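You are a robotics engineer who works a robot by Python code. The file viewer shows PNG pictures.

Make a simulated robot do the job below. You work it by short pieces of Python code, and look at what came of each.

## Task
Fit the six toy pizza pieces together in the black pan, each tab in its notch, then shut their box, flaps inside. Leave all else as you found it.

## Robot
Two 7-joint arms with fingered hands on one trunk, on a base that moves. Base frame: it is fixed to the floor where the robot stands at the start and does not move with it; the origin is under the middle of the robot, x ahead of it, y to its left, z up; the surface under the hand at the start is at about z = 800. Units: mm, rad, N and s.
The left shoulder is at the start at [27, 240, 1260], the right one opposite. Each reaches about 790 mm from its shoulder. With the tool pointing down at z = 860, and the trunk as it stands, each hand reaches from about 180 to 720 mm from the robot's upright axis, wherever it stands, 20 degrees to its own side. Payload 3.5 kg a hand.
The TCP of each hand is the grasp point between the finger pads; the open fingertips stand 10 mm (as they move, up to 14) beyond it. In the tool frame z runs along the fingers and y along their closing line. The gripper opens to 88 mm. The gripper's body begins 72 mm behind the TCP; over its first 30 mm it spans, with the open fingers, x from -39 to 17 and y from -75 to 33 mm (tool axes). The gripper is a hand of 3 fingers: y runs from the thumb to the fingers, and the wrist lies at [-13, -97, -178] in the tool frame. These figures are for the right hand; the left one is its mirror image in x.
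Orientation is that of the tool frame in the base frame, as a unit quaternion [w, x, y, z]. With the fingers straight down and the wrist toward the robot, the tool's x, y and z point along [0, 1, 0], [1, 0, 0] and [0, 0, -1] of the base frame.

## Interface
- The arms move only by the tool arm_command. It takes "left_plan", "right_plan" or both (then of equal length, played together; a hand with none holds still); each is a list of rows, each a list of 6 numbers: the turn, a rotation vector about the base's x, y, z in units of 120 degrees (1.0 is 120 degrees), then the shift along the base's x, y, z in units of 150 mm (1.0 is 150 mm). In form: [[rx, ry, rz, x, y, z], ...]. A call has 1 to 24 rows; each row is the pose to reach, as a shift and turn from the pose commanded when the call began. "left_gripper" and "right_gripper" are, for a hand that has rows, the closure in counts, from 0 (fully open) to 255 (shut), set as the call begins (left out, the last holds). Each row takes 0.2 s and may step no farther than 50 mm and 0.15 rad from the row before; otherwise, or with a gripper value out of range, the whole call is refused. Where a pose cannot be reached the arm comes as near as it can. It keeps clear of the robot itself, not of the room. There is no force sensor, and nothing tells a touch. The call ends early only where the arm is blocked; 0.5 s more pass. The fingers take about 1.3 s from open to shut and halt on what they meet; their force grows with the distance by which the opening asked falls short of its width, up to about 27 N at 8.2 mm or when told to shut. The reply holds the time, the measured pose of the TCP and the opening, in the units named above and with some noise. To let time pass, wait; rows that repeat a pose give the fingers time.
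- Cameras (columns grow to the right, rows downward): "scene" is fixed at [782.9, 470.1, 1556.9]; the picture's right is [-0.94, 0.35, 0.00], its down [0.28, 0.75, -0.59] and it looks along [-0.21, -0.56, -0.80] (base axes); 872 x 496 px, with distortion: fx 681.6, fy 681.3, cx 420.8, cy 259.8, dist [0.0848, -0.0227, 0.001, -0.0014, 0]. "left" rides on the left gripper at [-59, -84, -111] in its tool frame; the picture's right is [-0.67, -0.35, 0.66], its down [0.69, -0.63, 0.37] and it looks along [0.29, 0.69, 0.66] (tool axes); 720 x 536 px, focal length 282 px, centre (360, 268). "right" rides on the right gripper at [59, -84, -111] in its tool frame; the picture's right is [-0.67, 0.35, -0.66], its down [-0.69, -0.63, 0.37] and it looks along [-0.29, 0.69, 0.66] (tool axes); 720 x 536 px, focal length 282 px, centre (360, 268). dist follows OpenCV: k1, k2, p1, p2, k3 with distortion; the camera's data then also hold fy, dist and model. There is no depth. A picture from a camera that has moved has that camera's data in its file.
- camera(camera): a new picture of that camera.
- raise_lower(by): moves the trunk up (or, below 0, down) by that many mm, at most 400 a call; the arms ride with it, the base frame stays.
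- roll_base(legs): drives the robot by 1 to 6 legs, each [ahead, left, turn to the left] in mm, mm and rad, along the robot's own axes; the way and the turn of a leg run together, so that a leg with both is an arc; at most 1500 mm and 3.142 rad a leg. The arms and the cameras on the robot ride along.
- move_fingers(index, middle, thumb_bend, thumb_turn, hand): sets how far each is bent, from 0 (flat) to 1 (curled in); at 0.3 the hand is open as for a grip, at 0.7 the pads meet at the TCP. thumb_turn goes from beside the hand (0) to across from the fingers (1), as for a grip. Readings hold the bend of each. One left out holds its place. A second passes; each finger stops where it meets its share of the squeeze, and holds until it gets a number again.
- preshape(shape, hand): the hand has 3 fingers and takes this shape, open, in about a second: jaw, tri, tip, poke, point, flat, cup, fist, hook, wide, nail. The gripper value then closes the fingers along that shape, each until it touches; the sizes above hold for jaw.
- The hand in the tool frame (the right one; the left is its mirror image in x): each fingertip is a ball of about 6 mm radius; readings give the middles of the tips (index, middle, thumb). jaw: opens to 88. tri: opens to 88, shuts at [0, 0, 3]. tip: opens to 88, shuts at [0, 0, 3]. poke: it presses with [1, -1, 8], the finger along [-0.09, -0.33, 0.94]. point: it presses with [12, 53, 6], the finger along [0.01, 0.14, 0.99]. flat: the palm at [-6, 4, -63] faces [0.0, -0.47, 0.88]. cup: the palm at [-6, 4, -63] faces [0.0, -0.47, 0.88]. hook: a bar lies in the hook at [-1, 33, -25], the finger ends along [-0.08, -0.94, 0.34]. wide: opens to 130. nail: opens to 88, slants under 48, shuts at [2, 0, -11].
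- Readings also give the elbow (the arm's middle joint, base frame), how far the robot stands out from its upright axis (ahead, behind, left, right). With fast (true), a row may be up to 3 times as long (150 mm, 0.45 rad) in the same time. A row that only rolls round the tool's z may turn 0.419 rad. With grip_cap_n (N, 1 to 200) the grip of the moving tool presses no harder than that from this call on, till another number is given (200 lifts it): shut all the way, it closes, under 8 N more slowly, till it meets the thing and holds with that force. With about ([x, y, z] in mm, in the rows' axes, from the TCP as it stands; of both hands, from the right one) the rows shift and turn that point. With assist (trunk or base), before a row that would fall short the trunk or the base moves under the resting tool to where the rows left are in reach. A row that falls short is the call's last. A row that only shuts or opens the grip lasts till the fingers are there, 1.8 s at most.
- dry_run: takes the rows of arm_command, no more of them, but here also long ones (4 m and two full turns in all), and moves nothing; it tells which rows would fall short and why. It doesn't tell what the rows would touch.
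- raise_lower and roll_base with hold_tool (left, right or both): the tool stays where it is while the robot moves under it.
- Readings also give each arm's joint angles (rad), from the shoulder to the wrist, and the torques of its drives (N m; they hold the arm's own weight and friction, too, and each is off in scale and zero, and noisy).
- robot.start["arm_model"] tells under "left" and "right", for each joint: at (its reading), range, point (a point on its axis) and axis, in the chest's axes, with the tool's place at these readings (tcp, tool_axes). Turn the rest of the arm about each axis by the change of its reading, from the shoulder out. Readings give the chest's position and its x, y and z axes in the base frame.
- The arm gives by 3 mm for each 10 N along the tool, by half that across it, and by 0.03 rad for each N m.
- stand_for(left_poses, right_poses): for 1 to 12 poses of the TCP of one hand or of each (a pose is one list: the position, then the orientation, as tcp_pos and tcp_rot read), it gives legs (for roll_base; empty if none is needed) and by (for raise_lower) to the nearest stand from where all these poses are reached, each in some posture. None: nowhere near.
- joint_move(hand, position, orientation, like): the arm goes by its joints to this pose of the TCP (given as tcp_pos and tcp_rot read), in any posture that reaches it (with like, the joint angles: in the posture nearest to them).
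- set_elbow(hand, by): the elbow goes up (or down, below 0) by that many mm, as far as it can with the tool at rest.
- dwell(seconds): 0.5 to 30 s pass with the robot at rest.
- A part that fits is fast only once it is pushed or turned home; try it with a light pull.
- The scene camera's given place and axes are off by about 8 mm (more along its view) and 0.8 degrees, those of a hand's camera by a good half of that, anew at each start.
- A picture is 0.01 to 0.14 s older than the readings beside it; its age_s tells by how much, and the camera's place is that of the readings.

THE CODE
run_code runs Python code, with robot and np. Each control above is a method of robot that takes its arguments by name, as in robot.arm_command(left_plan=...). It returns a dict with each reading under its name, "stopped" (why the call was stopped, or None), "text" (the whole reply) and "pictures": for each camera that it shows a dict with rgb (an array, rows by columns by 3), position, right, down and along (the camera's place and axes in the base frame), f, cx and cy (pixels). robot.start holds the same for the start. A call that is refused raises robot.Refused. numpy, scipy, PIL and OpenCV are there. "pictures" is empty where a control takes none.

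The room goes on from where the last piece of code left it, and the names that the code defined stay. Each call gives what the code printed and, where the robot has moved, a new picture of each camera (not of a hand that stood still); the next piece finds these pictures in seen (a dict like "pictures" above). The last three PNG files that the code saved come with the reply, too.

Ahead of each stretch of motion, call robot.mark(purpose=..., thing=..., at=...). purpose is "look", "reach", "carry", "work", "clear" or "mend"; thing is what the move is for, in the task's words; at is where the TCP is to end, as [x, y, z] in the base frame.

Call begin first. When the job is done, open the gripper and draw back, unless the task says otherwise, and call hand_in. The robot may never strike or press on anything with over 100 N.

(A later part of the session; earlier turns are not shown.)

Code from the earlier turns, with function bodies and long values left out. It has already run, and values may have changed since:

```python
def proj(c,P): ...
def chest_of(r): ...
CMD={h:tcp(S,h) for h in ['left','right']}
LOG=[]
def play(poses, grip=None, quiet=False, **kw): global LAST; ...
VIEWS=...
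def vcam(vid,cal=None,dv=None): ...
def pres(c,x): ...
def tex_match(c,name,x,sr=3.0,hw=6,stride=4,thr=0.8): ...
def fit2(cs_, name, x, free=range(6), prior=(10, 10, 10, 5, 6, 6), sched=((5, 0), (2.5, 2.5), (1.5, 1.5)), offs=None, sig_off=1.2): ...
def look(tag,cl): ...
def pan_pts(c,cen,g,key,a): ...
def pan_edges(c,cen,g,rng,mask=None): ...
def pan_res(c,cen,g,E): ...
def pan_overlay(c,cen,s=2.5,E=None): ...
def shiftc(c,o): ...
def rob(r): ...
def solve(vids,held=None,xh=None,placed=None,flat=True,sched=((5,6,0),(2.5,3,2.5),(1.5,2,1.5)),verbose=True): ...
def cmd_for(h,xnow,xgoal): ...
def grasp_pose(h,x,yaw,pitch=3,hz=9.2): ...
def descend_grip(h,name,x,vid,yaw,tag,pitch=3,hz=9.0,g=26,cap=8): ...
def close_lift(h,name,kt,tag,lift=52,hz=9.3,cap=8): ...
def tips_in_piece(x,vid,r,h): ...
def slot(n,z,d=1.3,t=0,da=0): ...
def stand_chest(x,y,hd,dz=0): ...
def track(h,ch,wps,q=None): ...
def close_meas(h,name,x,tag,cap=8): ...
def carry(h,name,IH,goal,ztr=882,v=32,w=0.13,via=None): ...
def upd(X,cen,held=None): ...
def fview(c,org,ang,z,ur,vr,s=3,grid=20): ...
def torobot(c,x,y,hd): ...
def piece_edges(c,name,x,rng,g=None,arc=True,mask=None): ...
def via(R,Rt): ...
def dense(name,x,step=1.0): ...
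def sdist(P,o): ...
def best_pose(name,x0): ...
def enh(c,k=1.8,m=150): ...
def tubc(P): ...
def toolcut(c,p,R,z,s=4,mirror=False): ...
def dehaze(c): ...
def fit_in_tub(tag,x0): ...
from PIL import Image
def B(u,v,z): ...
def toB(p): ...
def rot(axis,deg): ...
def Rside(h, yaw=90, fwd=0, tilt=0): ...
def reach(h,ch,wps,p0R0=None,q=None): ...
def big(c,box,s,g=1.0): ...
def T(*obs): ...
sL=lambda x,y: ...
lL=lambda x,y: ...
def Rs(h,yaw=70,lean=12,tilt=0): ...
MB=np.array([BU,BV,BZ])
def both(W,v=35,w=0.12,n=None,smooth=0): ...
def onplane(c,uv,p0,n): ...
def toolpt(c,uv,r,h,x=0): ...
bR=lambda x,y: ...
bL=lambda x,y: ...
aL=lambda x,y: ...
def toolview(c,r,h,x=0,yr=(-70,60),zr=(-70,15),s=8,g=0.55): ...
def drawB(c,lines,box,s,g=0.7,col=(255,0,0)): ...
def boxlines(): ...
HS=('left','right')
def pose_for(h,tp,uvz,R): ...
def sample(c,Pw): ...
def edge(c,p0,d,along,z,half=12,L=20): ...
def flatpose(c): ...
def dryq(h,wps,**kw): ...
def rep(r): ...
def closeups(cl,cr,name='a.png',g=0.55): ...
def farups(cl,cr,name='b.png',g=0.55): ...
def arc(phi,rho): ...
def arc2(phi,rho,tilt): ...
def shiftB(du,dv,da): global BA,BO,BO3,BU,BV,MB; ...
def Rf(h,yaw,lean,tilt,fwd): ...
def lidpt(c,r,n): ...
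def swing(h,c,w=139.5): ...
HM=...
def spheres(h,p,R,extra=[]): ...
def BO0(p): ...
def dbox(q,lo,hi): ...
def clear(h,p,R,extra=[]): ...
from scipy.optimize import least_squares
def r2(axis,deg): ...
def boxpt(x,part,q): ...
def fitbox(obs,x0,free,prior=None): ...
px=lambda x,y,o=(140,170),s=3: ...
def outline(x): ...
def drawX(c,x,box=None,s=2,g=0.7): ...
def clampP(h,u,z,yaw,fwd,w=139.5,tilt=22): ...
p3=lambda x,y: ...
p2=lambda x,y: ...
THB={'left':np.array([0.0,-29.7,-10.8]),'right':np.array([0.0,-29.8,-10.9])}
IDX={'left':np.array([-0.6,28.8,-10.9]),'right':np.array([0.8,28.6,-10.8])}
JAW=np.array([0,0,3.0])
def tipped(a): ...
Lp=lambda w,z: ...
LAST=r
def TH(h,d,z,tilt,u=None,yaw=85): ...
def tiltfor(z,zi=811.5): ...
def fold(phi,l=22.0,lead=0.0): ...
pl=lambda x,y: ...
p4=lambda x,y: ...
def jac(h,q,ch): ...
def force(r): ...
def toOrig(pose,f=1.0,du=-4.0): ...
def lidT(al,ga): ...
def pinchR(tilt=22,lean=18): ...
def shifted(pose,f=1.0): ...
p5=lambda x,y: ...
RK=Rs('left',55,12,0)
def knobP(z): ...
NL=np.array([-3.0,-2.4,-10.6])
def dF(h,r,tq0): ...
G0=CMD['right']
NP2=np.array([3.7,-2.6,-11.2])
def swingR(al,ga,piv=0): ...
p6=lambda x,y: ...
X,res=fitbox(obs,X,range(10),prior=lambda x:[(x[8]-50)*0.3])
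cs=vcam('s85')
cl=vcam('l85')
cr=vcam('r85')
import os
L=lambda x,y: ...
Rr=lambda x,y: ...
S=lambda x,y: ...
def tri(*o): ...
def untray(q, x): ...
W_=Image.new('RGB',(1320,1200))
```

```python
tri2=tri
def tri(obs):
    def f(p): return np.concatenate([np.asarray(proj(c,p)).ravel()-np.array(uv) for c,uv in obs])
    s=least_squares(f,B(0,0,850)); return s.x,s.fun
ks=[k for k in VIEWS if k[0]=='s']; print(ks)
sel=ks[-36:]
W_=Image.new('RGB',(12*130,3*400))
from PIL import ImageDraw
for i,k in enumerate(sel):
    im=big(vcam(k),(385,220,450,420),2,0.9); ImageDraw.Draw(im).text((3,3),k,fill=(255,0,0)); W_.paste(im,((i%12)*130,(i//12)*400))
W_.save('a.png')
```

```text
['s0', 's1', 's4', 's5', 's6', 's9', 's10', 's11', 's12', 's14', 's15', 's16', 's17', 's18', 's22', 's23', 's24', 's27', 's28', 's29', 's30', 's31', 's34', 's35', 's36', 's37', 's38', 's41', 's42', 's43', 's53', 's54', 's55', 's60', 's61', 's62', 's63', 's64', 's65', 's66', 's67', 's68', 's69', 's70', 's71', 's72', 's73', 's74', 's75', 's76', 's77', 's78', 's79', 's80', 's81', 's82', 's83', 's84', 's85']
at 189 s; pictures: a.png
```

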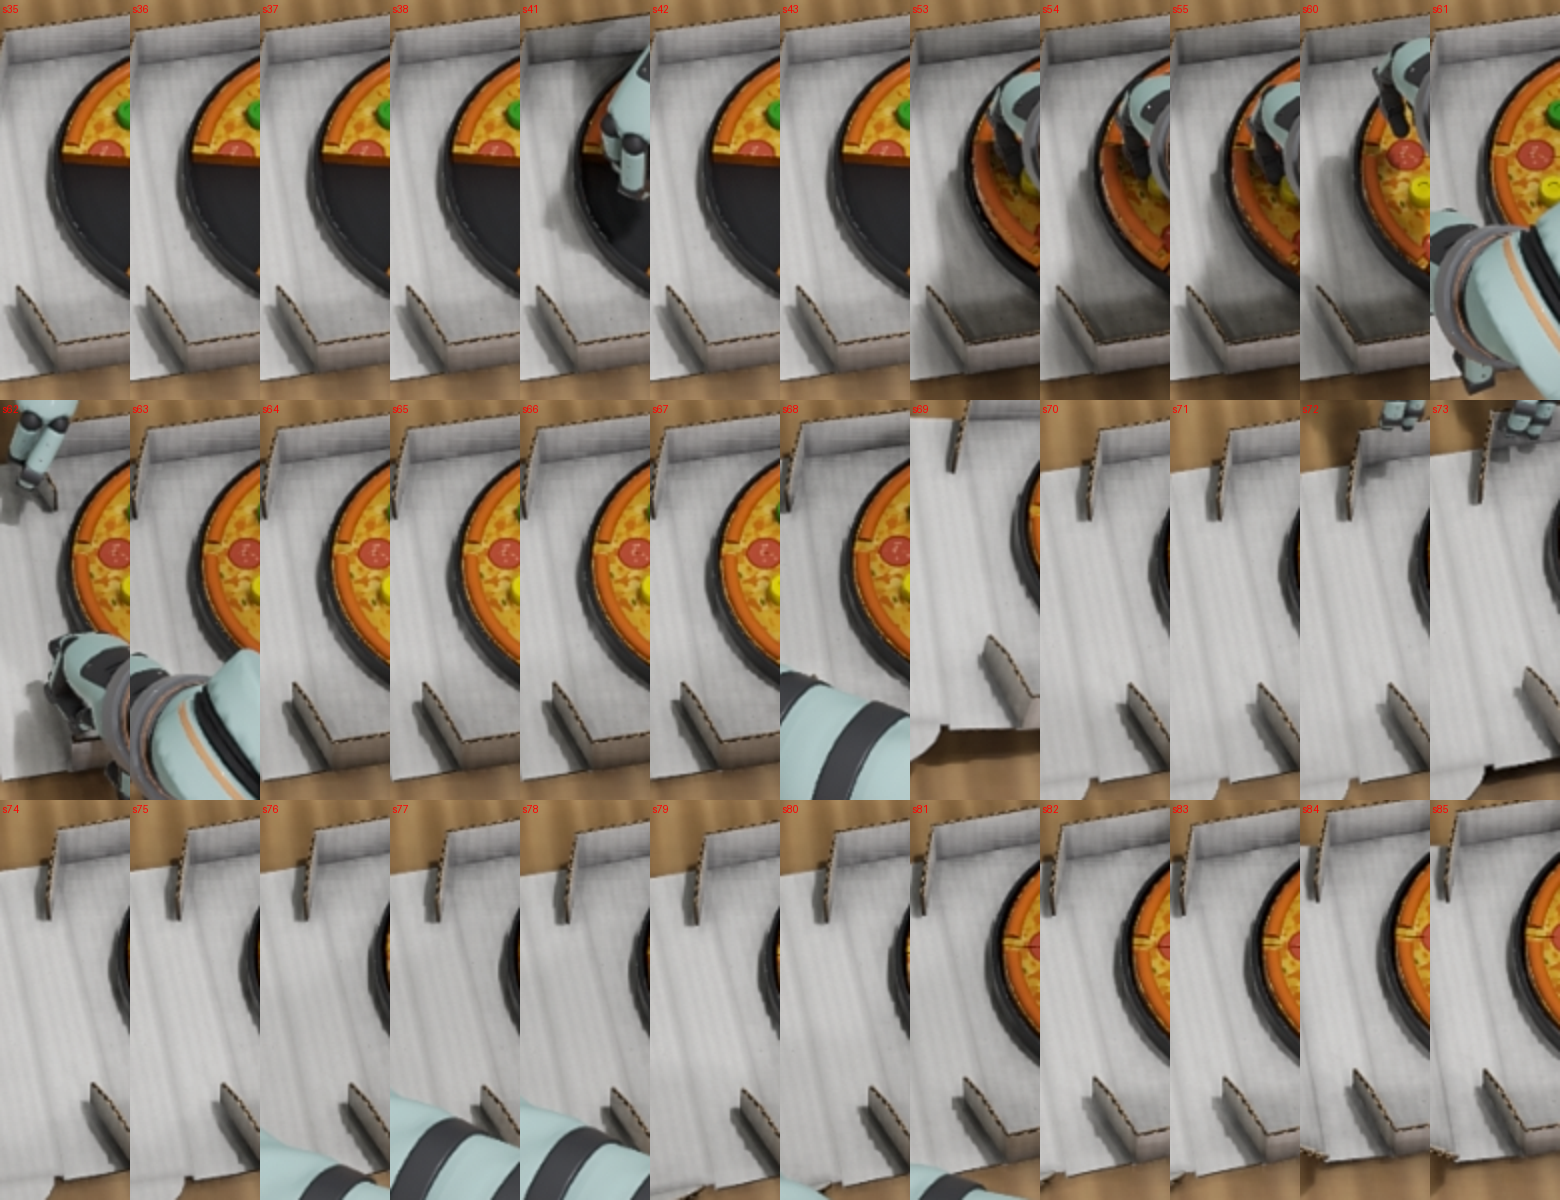

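```python
sel=['s%d'%i for i in range(62,74)]
W_=Image.new('RGB',(4*440,3*400))
for i,k in enumerate(sel):
    im=big(vcam(k),(160,130,490,430),4/3,0.9); ImageDraw.Draw(im).text((3,3),k,fill=(255,0,0)); W_.paste(im,((i%4)*440,(i//4)*400))
W_.save('a.png')
sel=['s%d'%i for i in range(74,86)]
W_=Image.new('RGB',(4*440,3*400))
for i,k in enumerate(sel):
    im=big(vcam(k),(160,130,490,430),4/3,0.9); ImageDraw.Draw(im).text((3,3),k,fill=(255,0,0)); W_.paste(im,((i%4)*440,(i//4)*400))
W_.save('b.png')
```

```text
at 189 s; pictures: a.png, b.png
```

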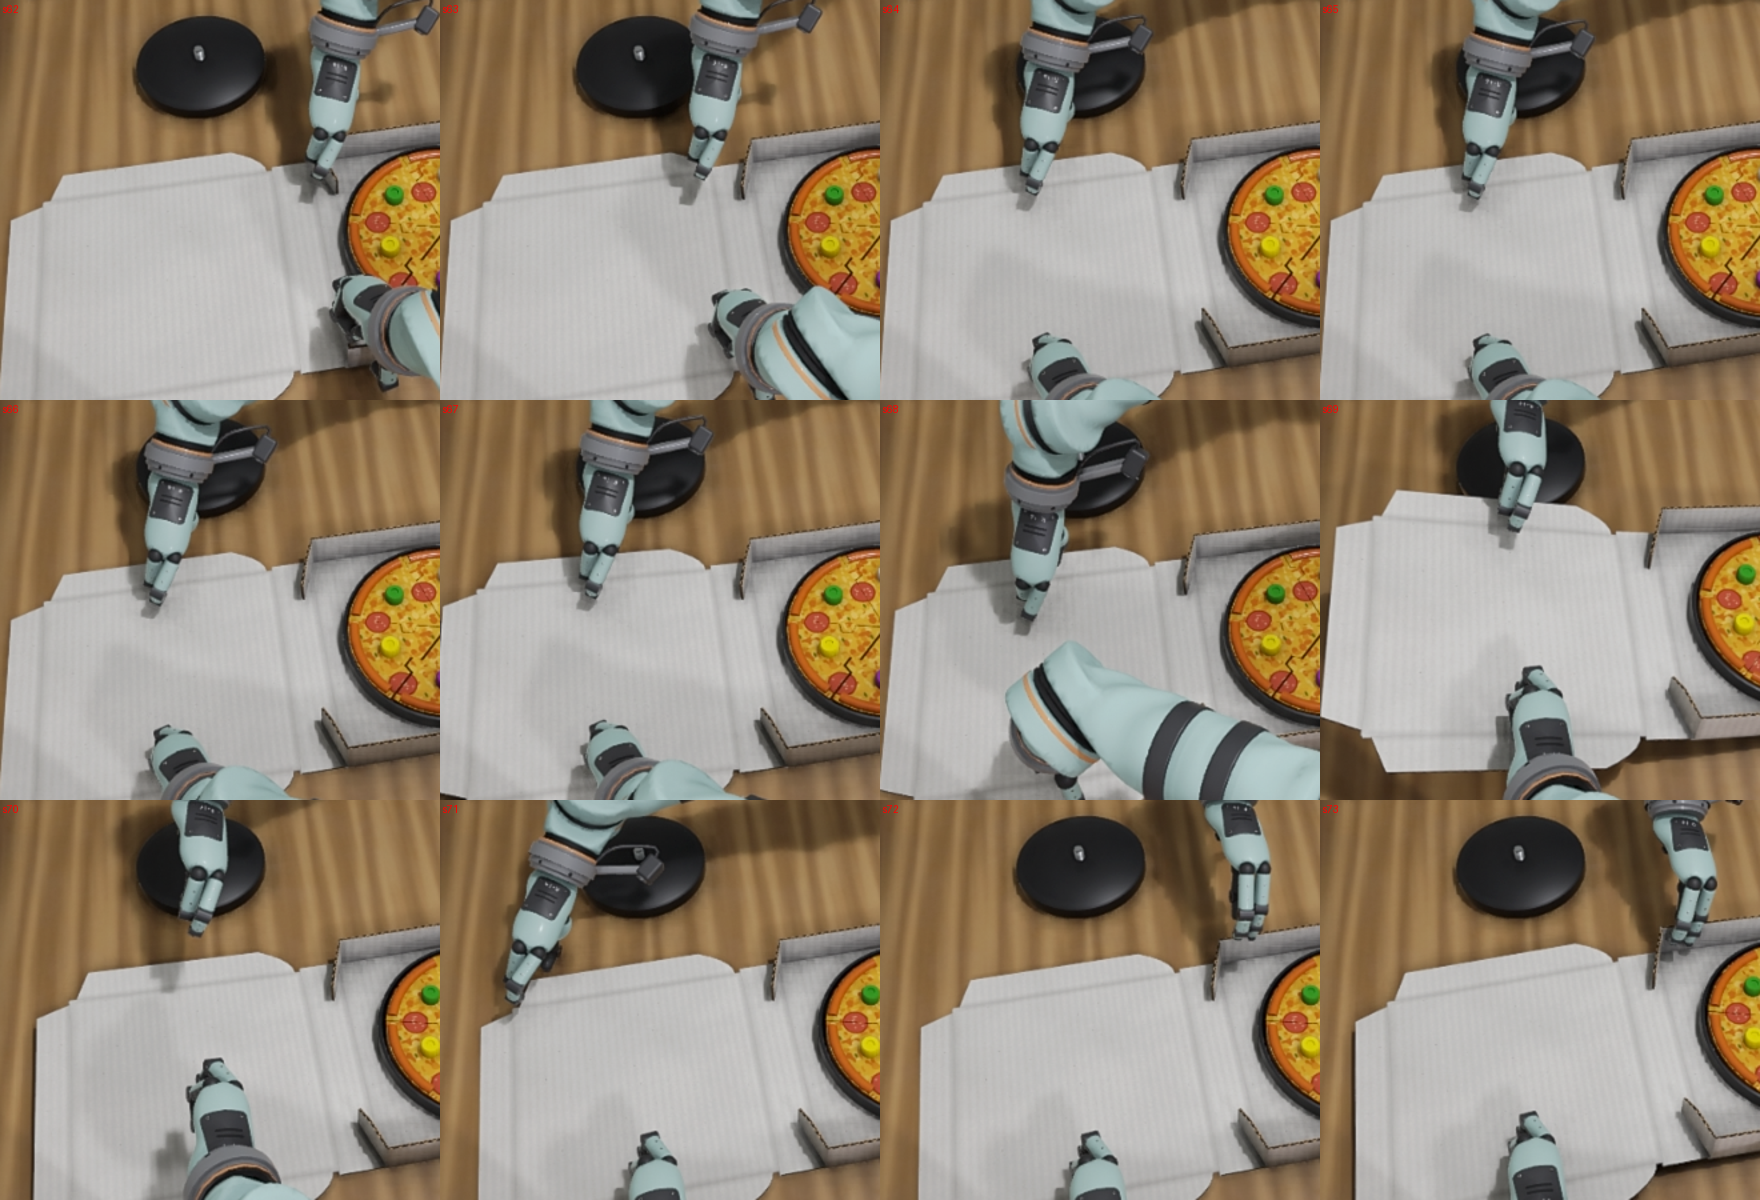

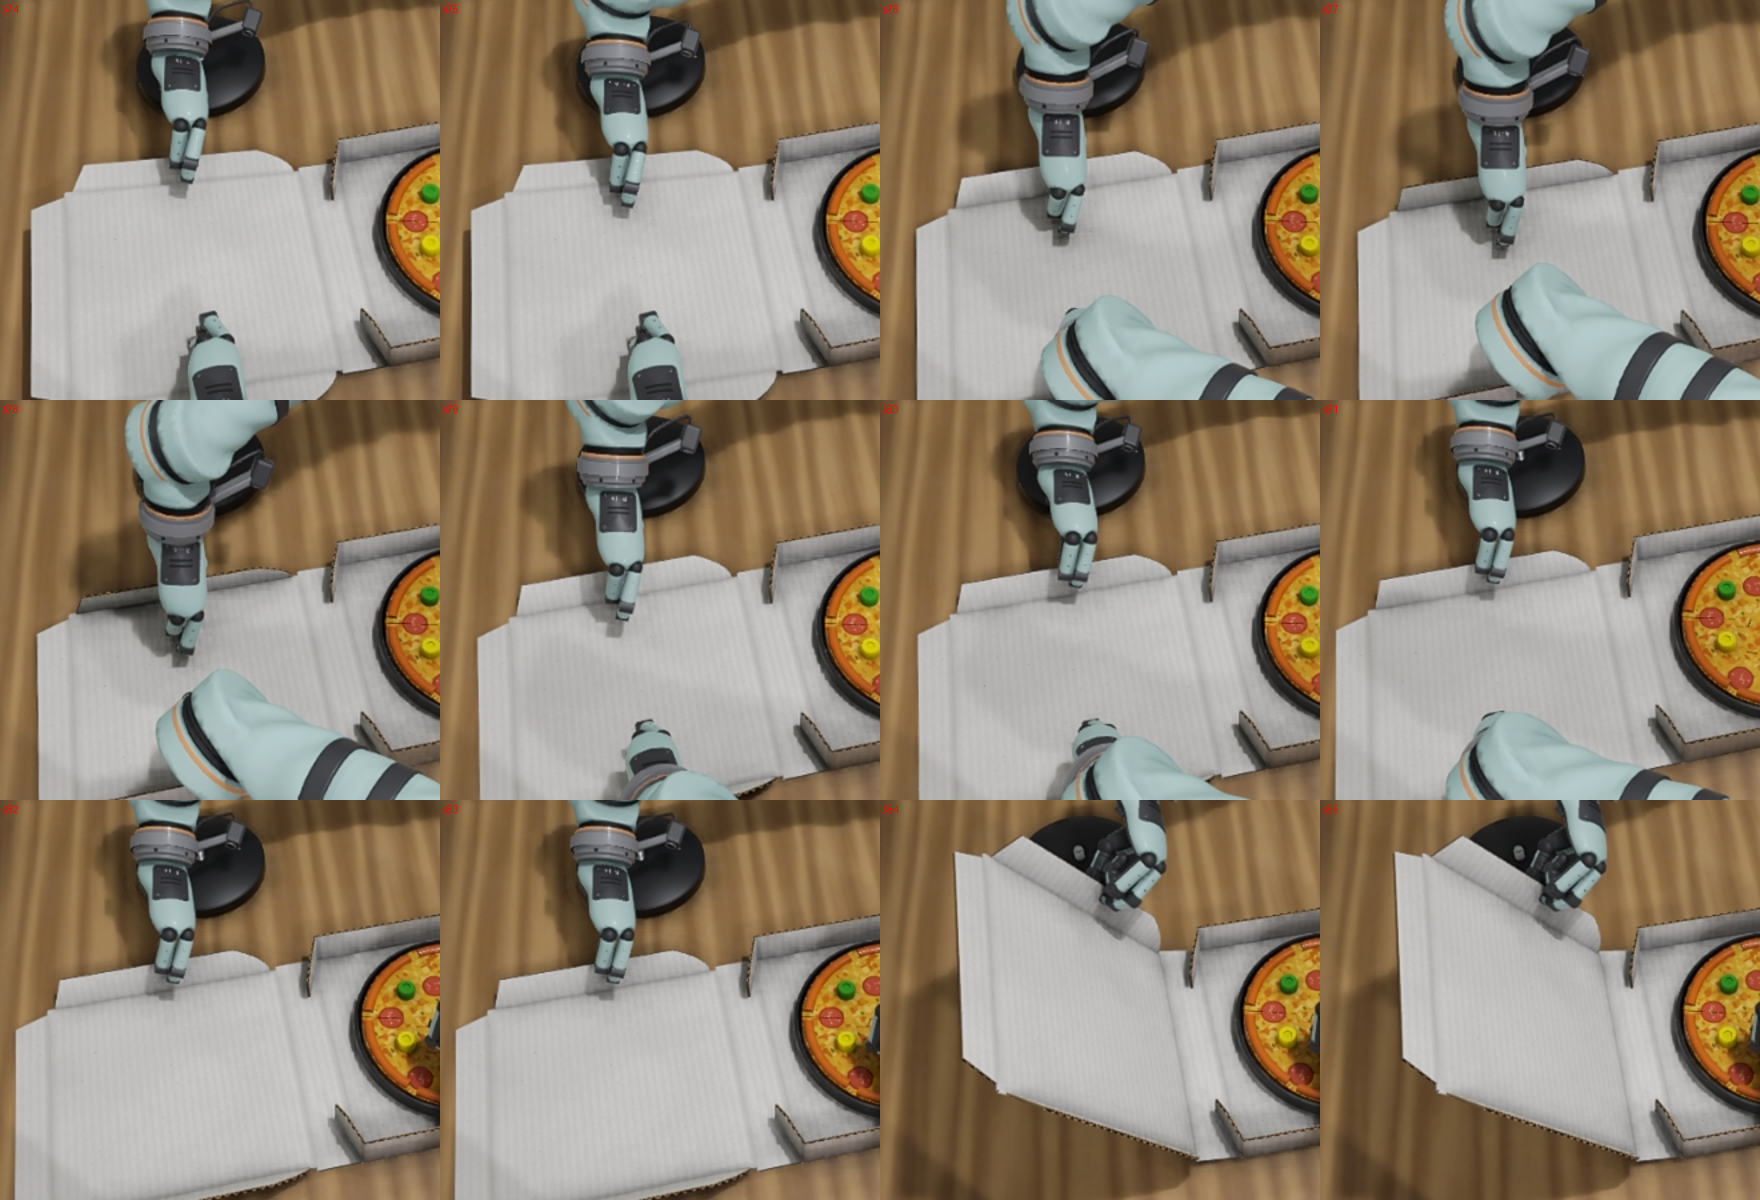

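```python
robot.mark(purpose='work',thing='box lid',at=[float(x) for x in CMD['right'][0]])
r=robot.dwell(seconds=2.0); LAST=r
look('86',['scene','left','right'])
c2=vcam('r86')
W_=Image.new('RGB',(1540,2*700))
W_.paste(big(cr,(130,70,350,170),7,0.8),(0,0)); W_.paste(big(c2,(130,70,350,170),7,0.8),(0,700)); W_.save('a.png')
print(r['right_tcp_pos'],r['right_joint torques'],r['right_fingertips'],r['left_joint torques'])
```

```text
[708.8, -96.9, 916.8] [13.0, 7.45, 3.94, 4.56, 0.63, 1.07, 0.07] [[3.6, 2.1, -11.0], [-6.7, -2.5, -49.5], [3.5, -10.3, -12.9]] [3.5, 6.85, 1.45, 0.52, 0.83, -0.3, -0.11]
at 191 s; pictures: scene, a.png
```

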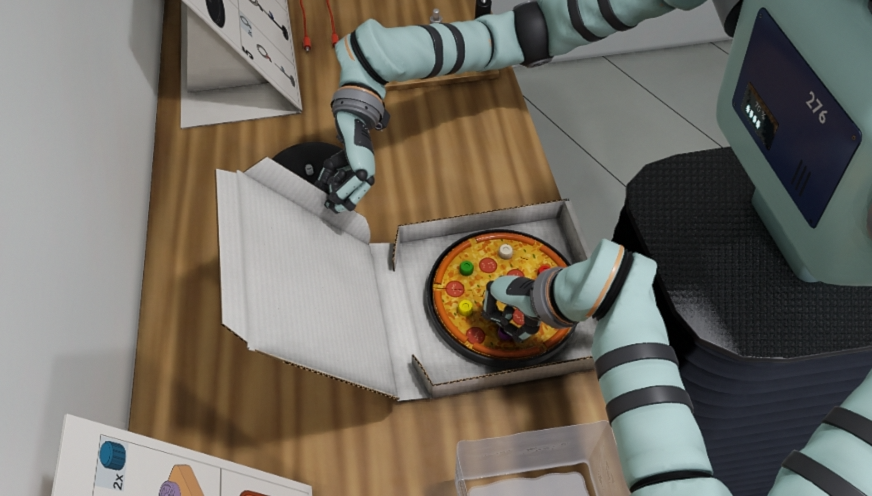

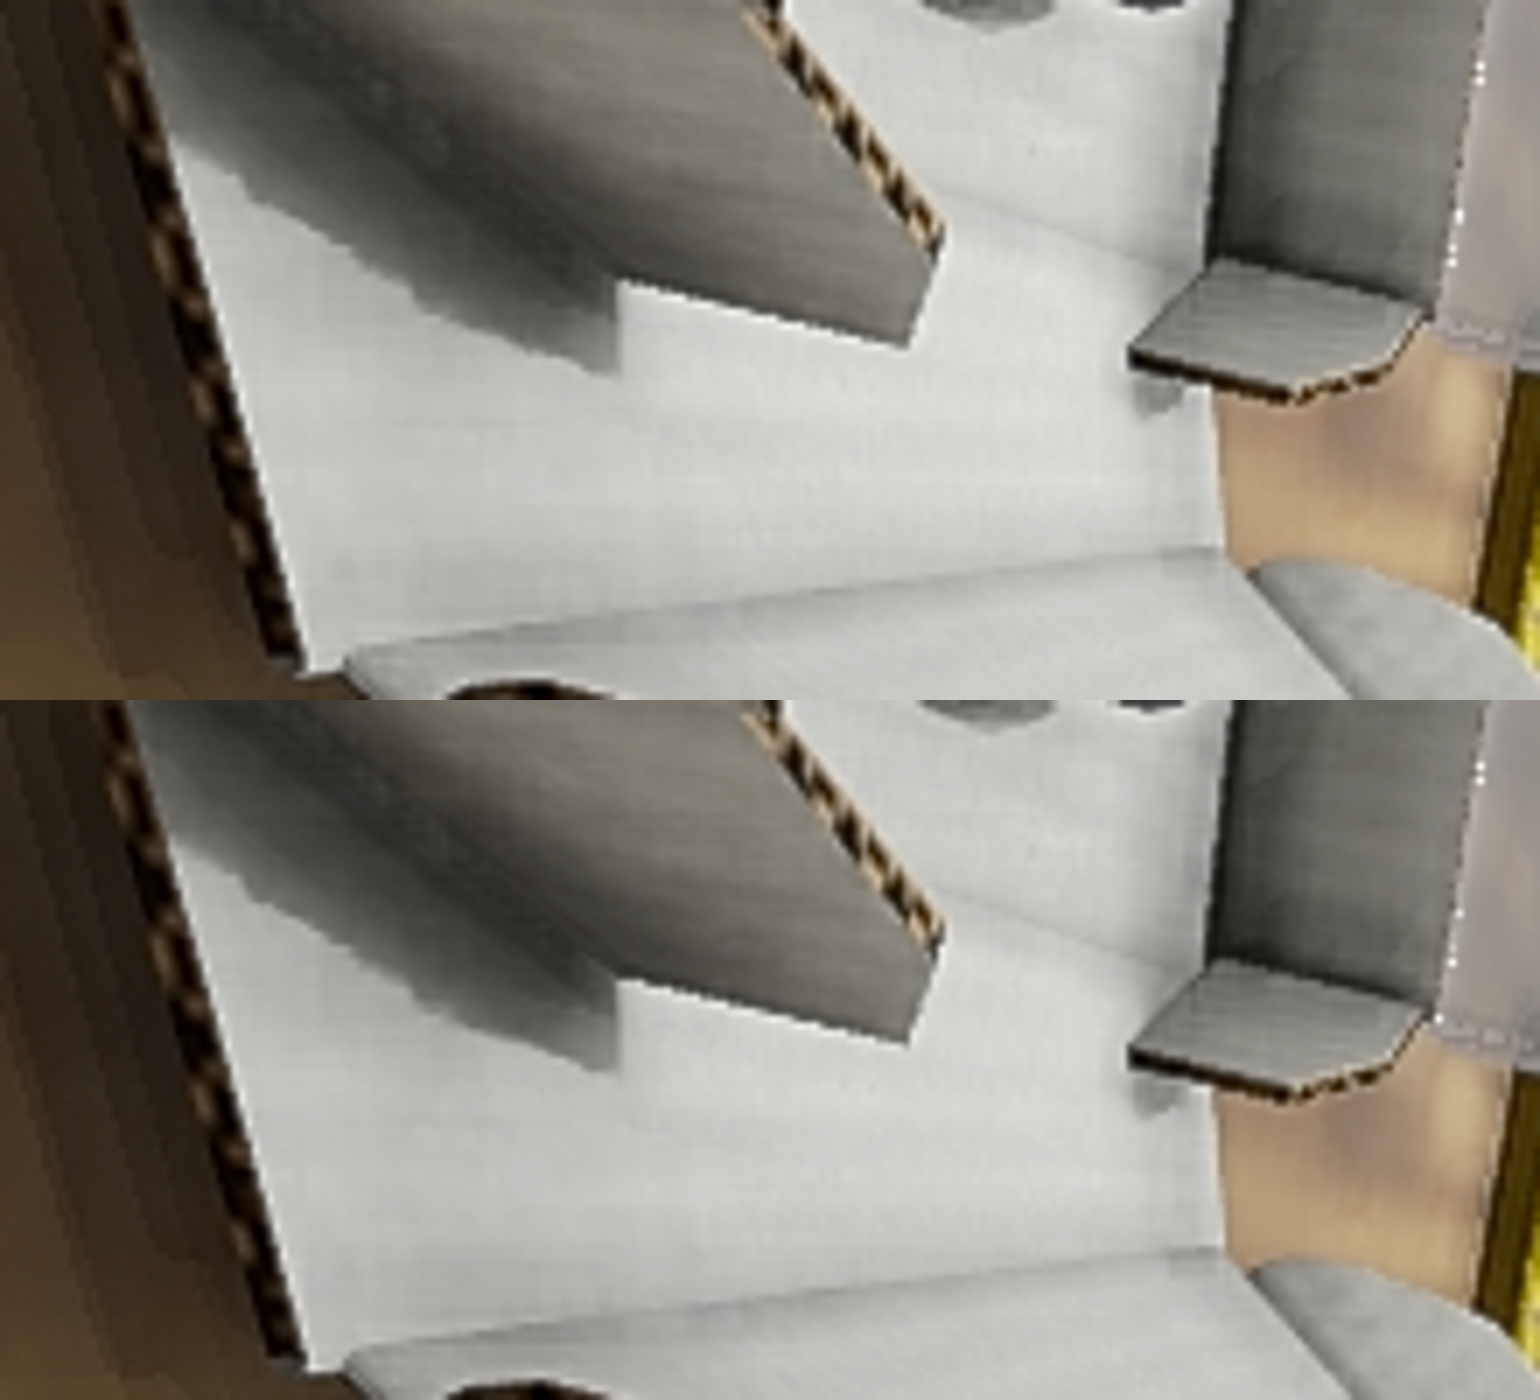

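```python
print(THB,IDX,NL,NP2,JAW)
print('RK',MB@RK, toB(G0[0]), MB@G0[1])
for r_ in LOG:
    for h in HS:
        if r_.get(h+'_shape')=='nail' and r_[h+'_opening']>60: print(h,r_[h+'_opening'],r_[h+'_fingertips'],r_[h+'_bend'])
am=robot.start['arm_model']['left']; print({k:(v if k in('tcp',) else None) for k,v in am.items()} if isinstance(am,dict) else am)
```

```text
{'left': array([  0. , -29.7, -10.8]), 'right': array([  0. , -29.8, -10.9])} {'left': array([ -0.6,  28.8, -10.9]), 'right': array([  0.8,  28.6, -10.8])} [ -3.   -2.4 -10.6] [  3.7  -2.6 -11.2] [0. 0. 3.]
RK [[ 0.8   0.57  0.17]
 [ 0.56 -0.82  0.12]
 [ 0.21 -0.   -0.98]] [ 153.47 -116.18  813.31] [[-0.95 -0.05  0.31]
 [ 0.06  0.93  0.35]
 [-0.31  0.36 -0.88]]
{'at': None, 'range': None, 'point': None, 'axis': None, 'slides': None, 'tcp': [457.9, 181.6, -255.0], 'tool_axes': None}
at 191 s; pictures: none, as the robot has not moved
```

```python
print(np.array(am['range']).round(2)); print(HM)
IO=np.array([-4.,49.,2.]); TO=np.array([0,-50.,1.])
def earpt(side,th,rad=32,off=7.5,z=825):
    t=np.radians(th); d=np.array([np.cos(t),-np.sin(t)]); nrm=np.array([np.sin(t),np.cos(t)])
    q=np.array([0,115.])+rad*d+off*nrm
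    return (q[0],side*q[1],z)
ch=chest_of(LAST); q0=LAST['left_joint angles']
for yawL,yawR,tilt,lean in [(55,30,-20,12),(45,45,-20,12),(55,55,-18,20),(35,20,-18,12),(55,40,-15,12)]:
    RL=Rs('left',yawL,lean,tilt); RR_=Rs('left',yawR,lean,tilt)
    wps=[pose_for('left',IO,earpt(1,72,off=15,z=860),RL),pose_for('left',IO,earpt(1,72,off=15),RL),pose_for('left',IO,earpt(1,120),RL),pose_for('left',IO,earpt(1,160),RL),
         pose_for('left',IO,earpt(-1,72,off=15,z=860),RR_),pose_for('left',IO,earpt(-1,72,off=15),RR_),pose_for('left',IO,earpt(-1,160),RR_)]
    print(yawL,yawR,tilt,lean)
    for w,(e,q,el) in zip(wps,track('left',ch,wps,q0)):
        print('  ',e,q,toB(el).round(),clear('left',*w),'thumb',toB(w[0]+w[1]@TO).round())
```

```text
[[-1.15  2.97]
 [-0.4   2.57]
 [-2.57  2.57]
 [ 0.03  2.51]
 [-2.86  2.86]
 [-2.86  2.86]
 [-3.    3.  ]]
[((0, -45, -20), 9), ((0, -42, -38), 9), ((-2, -38, -58), 16), ((-11, -52, -87), 27), ((-10, -15, -85), 26), ((-2, 20, -68), 17), ((-13, -68, -130), 46), ((-13, -97, -178), 48), ((59, -84, -111), 24), ((35, -78, -122), 14), ((0, 42, -19), 8), ((0, 50, -34), 9), ((-8, 4, -27), 9), ((-8, 30, -35), 9)]
55 30 -20 12
   0.0 [ 1.35  0.92 -1.23  1.96  1.56 -1.56  0.88] [-132.  405. 1103.] {'tub': 53, 'table': 74, 'card': 174, 'lamp': 267} thumb [-33. 162. 895.]
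   0.0 [ 1.28  0.88 -1.25  1.92  1.46 -1.51  0.86] [-135.  402. 1080.] {'tub': 53, 'table': 39, 'card': 162, 'lamp': 260} thumb [-33. 162. 860.]
   0.0 [ 1.28  0.89 -1.28  2.04  1.44 -1.56  0.99] [-136.  406. 1080.] {'tub': 60, 'table': 39, 'card': 192, 'lamp': 263} thumb [-66. 156. 860.]
   0.0 [ 1.26  0.95 -1.28  2.13  1.42 -1.57  1.03] [-146.  421. 1082.] {'tub': 47, 'table': 39, 'card': 200, 'lamp': 281} thumb [-84. 169. 860.]
   0.0 [ 1.6   0.28 -1.34  1.45  1.65 -1.82  1.58] [ -97.  205. 1105.] {'tub': 259, 'table': 74, 'card': 307, 'lamp': 110} thumb [-59. -47. 895.]
   0.0 [ 1.54  0.25 -1.37  1.41  1.57 -1.76  1.55] [-101.  203. 1082.] {'tub': 249, 'table': 39, 'card': 299, 'lamp': 94} thumb [-59. -47. 860.]
   0.0 [ 1.55  0.24 -1.41  1.57  1.6  -1.83  1.75] [-101.  198. 1086.] {'tub': 259, 'table': 39, 'card': 331, 'lamp': 111} thumb [-111.  -55.  860.]
45 45 -20 12
   0.0 [ 1.35  0.88 -1.22  1.96  1.56 -1.68  1.13] [-128.  396. 1097.] {'tub': 63, 'table': 74, 'card': 174, 'lamp': 267} thumb [-45. 151. 895.]
   0.0 [ 1.28  0.85 -1.24  1.93  1.46 -1.63  1.1 ] [-132.  395. 1074.] {'tub': 63, 'table': 39, 'card': 161, 'lamp': 261} thumb [-45. 151. 860.]
   0.0 [ 1.28  0.85 -1.27  2.05  1.45 -1.68  1.24] [-133.  396. 1074.] {'tub': 70, 'table': 39, 'card': 191, 'lamp': 263} thumb [-79. 145. 860.]
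   0.0 [ 1.25  0.91 -1.28  2.14  1.44 -1.69  1.28] [-141.  410. 1076.] {'tub': 58, 'table': 39, 'card': 200, 'lamp': 282} thumb [-97. 159. 860.]
   0.0 [ 1.53  0.32 -1.27  1.5   1.58 -1.77  1.26] [ -97.  225. 1088.] {'tub': 241, 'table': 74, 'card': 300, 'lamp': 109} thumb [-45. -28. 895.]
   0.0 [ 1.46  0.3  -1.3   1.46  1.49 -1.71  1.23] [-102.  224. 1067.] {'tub': 233, 'table': 39, 'card': 291, 'lamp': 93} thumb [-45. -28. 860.]
   0.0 [ 1.47  0.29 -1.34  1.63  1.51 -1.79  1.44] [-102.  220. 1067.] {'tub': 243, 'table': 39, 'card': 326, 'lamp': 111} thumb [-97. -36. 860.]
55 55 -18 20
   0.0 [ 1.33  0.9  -1.25  2.04  1.4  -1.65  1.  ] [-132.  402. 1094.] {'tub': 55, 'table': 73, 'card': 177, 'lamp': 266} thumb [-37. 160. 891.]
   0.0 [ 1.26  0.86 -1.27  2.    1.29 -1.6   0.98] [-136.  400. 1071.] {'tub': 55, 'table': 38, 'card': 164, 'lamp': 259} thumb [-37. 160. 856.]
   0.0 [ 1.26  0.86 -1.3   2.12  1.29 -1.68  1.11] [-137.  400. 1069.] {'tub': 62, 'table': 38, 'card': 195, 'lamp': 263} thumb [-70. 155. 856.]
   0.0 [ 1.24  0.91 -1.31  2.2   1.28 -1.7   1.16] [-144.  414. 1071.] {'tub': 50, 'table': 38, 'card': 203, 'lamp': 281} thumb [-88. 168. 856.]
   0.0 [ 1.5   0.33 -1.28  1.58  1.44 -1.78  1.14] [ -98.  230. 1081.] {'tub': 233, 'table': 73, 'card': 297, 'lamp': 109} thumb [-37. -18. 891.]
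   0.0 [ 1.44  0.31 -1.32  1.54  1.35 -1.71  1.11] [-104.  228. 1060.] {'tub': 231, 'table': 38, 'card': 286, 'lamp': 93} thumb [-37. -18. 856.]
   0.0 [ 1.45  0.28 -1.36  1.69  1.38 -1.83  1.32] [-105.  222. 1059.] {'tub': 241, 'table': 38, 'card': 326, 'lamp': 112} thumb [-88. -26. 856.]
35 20 -18 12
   0.0 [ 1.33  0.85 -1.2   1.99  1.54 -1.77  1.37] [-127.  391. 1088.] {'tub': 73, 'table': 74, 'card': 174, 'lamp': 269} thumb [-55. 139. 892.]
   0.0 [ 1.25  0.82 -1.23  1.95  1.43 -1.72  1.34] [-132.  390. 1065.] {'tub': 70, 'table': 39, 'card': 162, 'lamp': 263} thumb [-55. 139. 857.]
   0.0 [ 1.25  0.82 -1.26  2.07  1.43 -1.79  1.48] [-132.  391. 1064.] {'tub': 77, 'table': 39, 'card': 192, 'lamp': 265} thumb [-89. 134. 857.]
   0.0 [ 1.23  0.87 -1.27  2.16  1.43 -1.8   1.52] [-139.  405. 1066.] {'tub': 65, 'table': 39, 'card': 199, 'lamp': 283} thumb [-107.  147.  857.]
   0.0 [ 1.56  0.23 -1.29  1.43  1.64 -1.96  1.8 ] [-101.  195. 1090.] {'tub': 268, 'table': 74, 'card': 308, 'lamp': 112} thumb [-66. -61. 892.]
   0.0 [ 1.49  0.2  -1.32  1.39  1.54 -1.89  1.76] [-107.  193. 1068.] {'tub': 258, 'table': 39, 'card': 300, 'lamp': 96} thumb [-66. -61. 857.]
   0.0 [ 1.51  0.19 -1.37  1.54  1.61 -1.98  1.97] [-107.  188. 1070.] {'tub': 268, 'table': 39, 'card': 332, 'lamp': 113} thumb [-118.  -69.  857.]
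55 40 -15 12
   0.0 [ 1.3   0.96 -1.21  2.01  1.45 -1.46  0.85] [-143.  421. 1096.] {'tub': 48, 'table': 74, 'card': 174, 'lamp': 270} thumb [-33. 165. 887.]
   0.0 [ 1.23  0.93 -1.23  1.97  1.35 -1.41  0.83] [-145.  418. 1074.] {'tub': 45, 'table': 39, 'card': 161, 'lamp': 263} thumb [-33. 165. 852.]
   0.0 [ 1.22  0.94 -1.26  2.09  1.32 -1.47  0.96] [-149.  421. 1073.] {'tub': 52, 'table': 39, 'card': 192, 'lamp': 266} thumb [-67. 159. 852.]
   0.0 [ 1.19  0.99 -1.26  2.18  1.3  -1.47  0.99] [-158.  436. 1075.] {'tub': 40, 'table': 39, 'card': 201, 'lamp': 284} thumb [-85. 173. 852.]
   0.0 [ 1.51  0.35 -1.3   1.58  1.48 -1.74  1.4 ] [ -96.  234. 1086.] {'tub': 239, 'table': 74, 'card': 301, 'lamp': 112} thumb [-51. -31. 887.]
   0.0 [ 1.45  0.32 -1.33  1.54  1.39 -1.68  1.37] [-102.  232. 1065.] {'tub': 228, 'table': 39, 'card': 292, 'lamp': 96} thumb [-51. -31. 852.]
   0.0 [ 1.46  0.31 -1.37  1.69  1.42 -1.78  1.58] [-102.  226. 1065.] {'tub': 238, 'table': 39, 'card': 328, 'lamp': 114} thumb [-103.  -39.  852.]
at 191 s; pictures: none, as the robot has not moved
```

```python
fr=[0.93,0.78,0.6,0.42,0.25,0.11,0.03,0.0]
wps=[swingR(33*f,21*f,19*f) for f in fr]
print(dryq('right',wps))
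robot.mark(purpose='mend',thing='box lid',at=[float(x) for x in wps[-1][0]])
r=play({'right':wps},grip_cap_n=15)
look('87',['scene','left','right'])
cs=vcam('s87'); cl=vcam('l87'); cr=vcam('r87')
X0=np.array([0,0,0,0,0,0,0,0,50,55,0.])
drawX(cs,X0,(200,140,620,430),3.5).save('a.png'); drawX(cl,X0,None,2).save('b.png'); drawX(cr,X0,None,2).save('c.png')
print(r['right_fingertips'],r['left_joint torques'])
```

```text
every row is in reach
t 193.1 stopped None
right [ 770.  -106.6  814.6] err [ 2.06 -1.13  1.29] [0.08 0.28 0.08] open 0.0 tips [[3.6, 2.1, -11.0], [-6.7, -2.5, -49.5], [2.1, -10.1, -12.0]] q [1.066, 0.431, -0.407, 0.682, 2.152, -1.424, -1.407] tq [12.68, 6.57, 0.59, 2.77, -0.16, -0.12, 0.09] elbow [424.9, -226.1, 989.8]
[[3.6, 2.1, -11.0], [-6.7, -2.5, -49.5], [2.1, -10.1, -12.0]] [4.66, 5.76, 2.97, 1.78, 0.93, 0.11, 0.0]
at 193 s; pictures: scene, right, a.png, b.png, c.png
```

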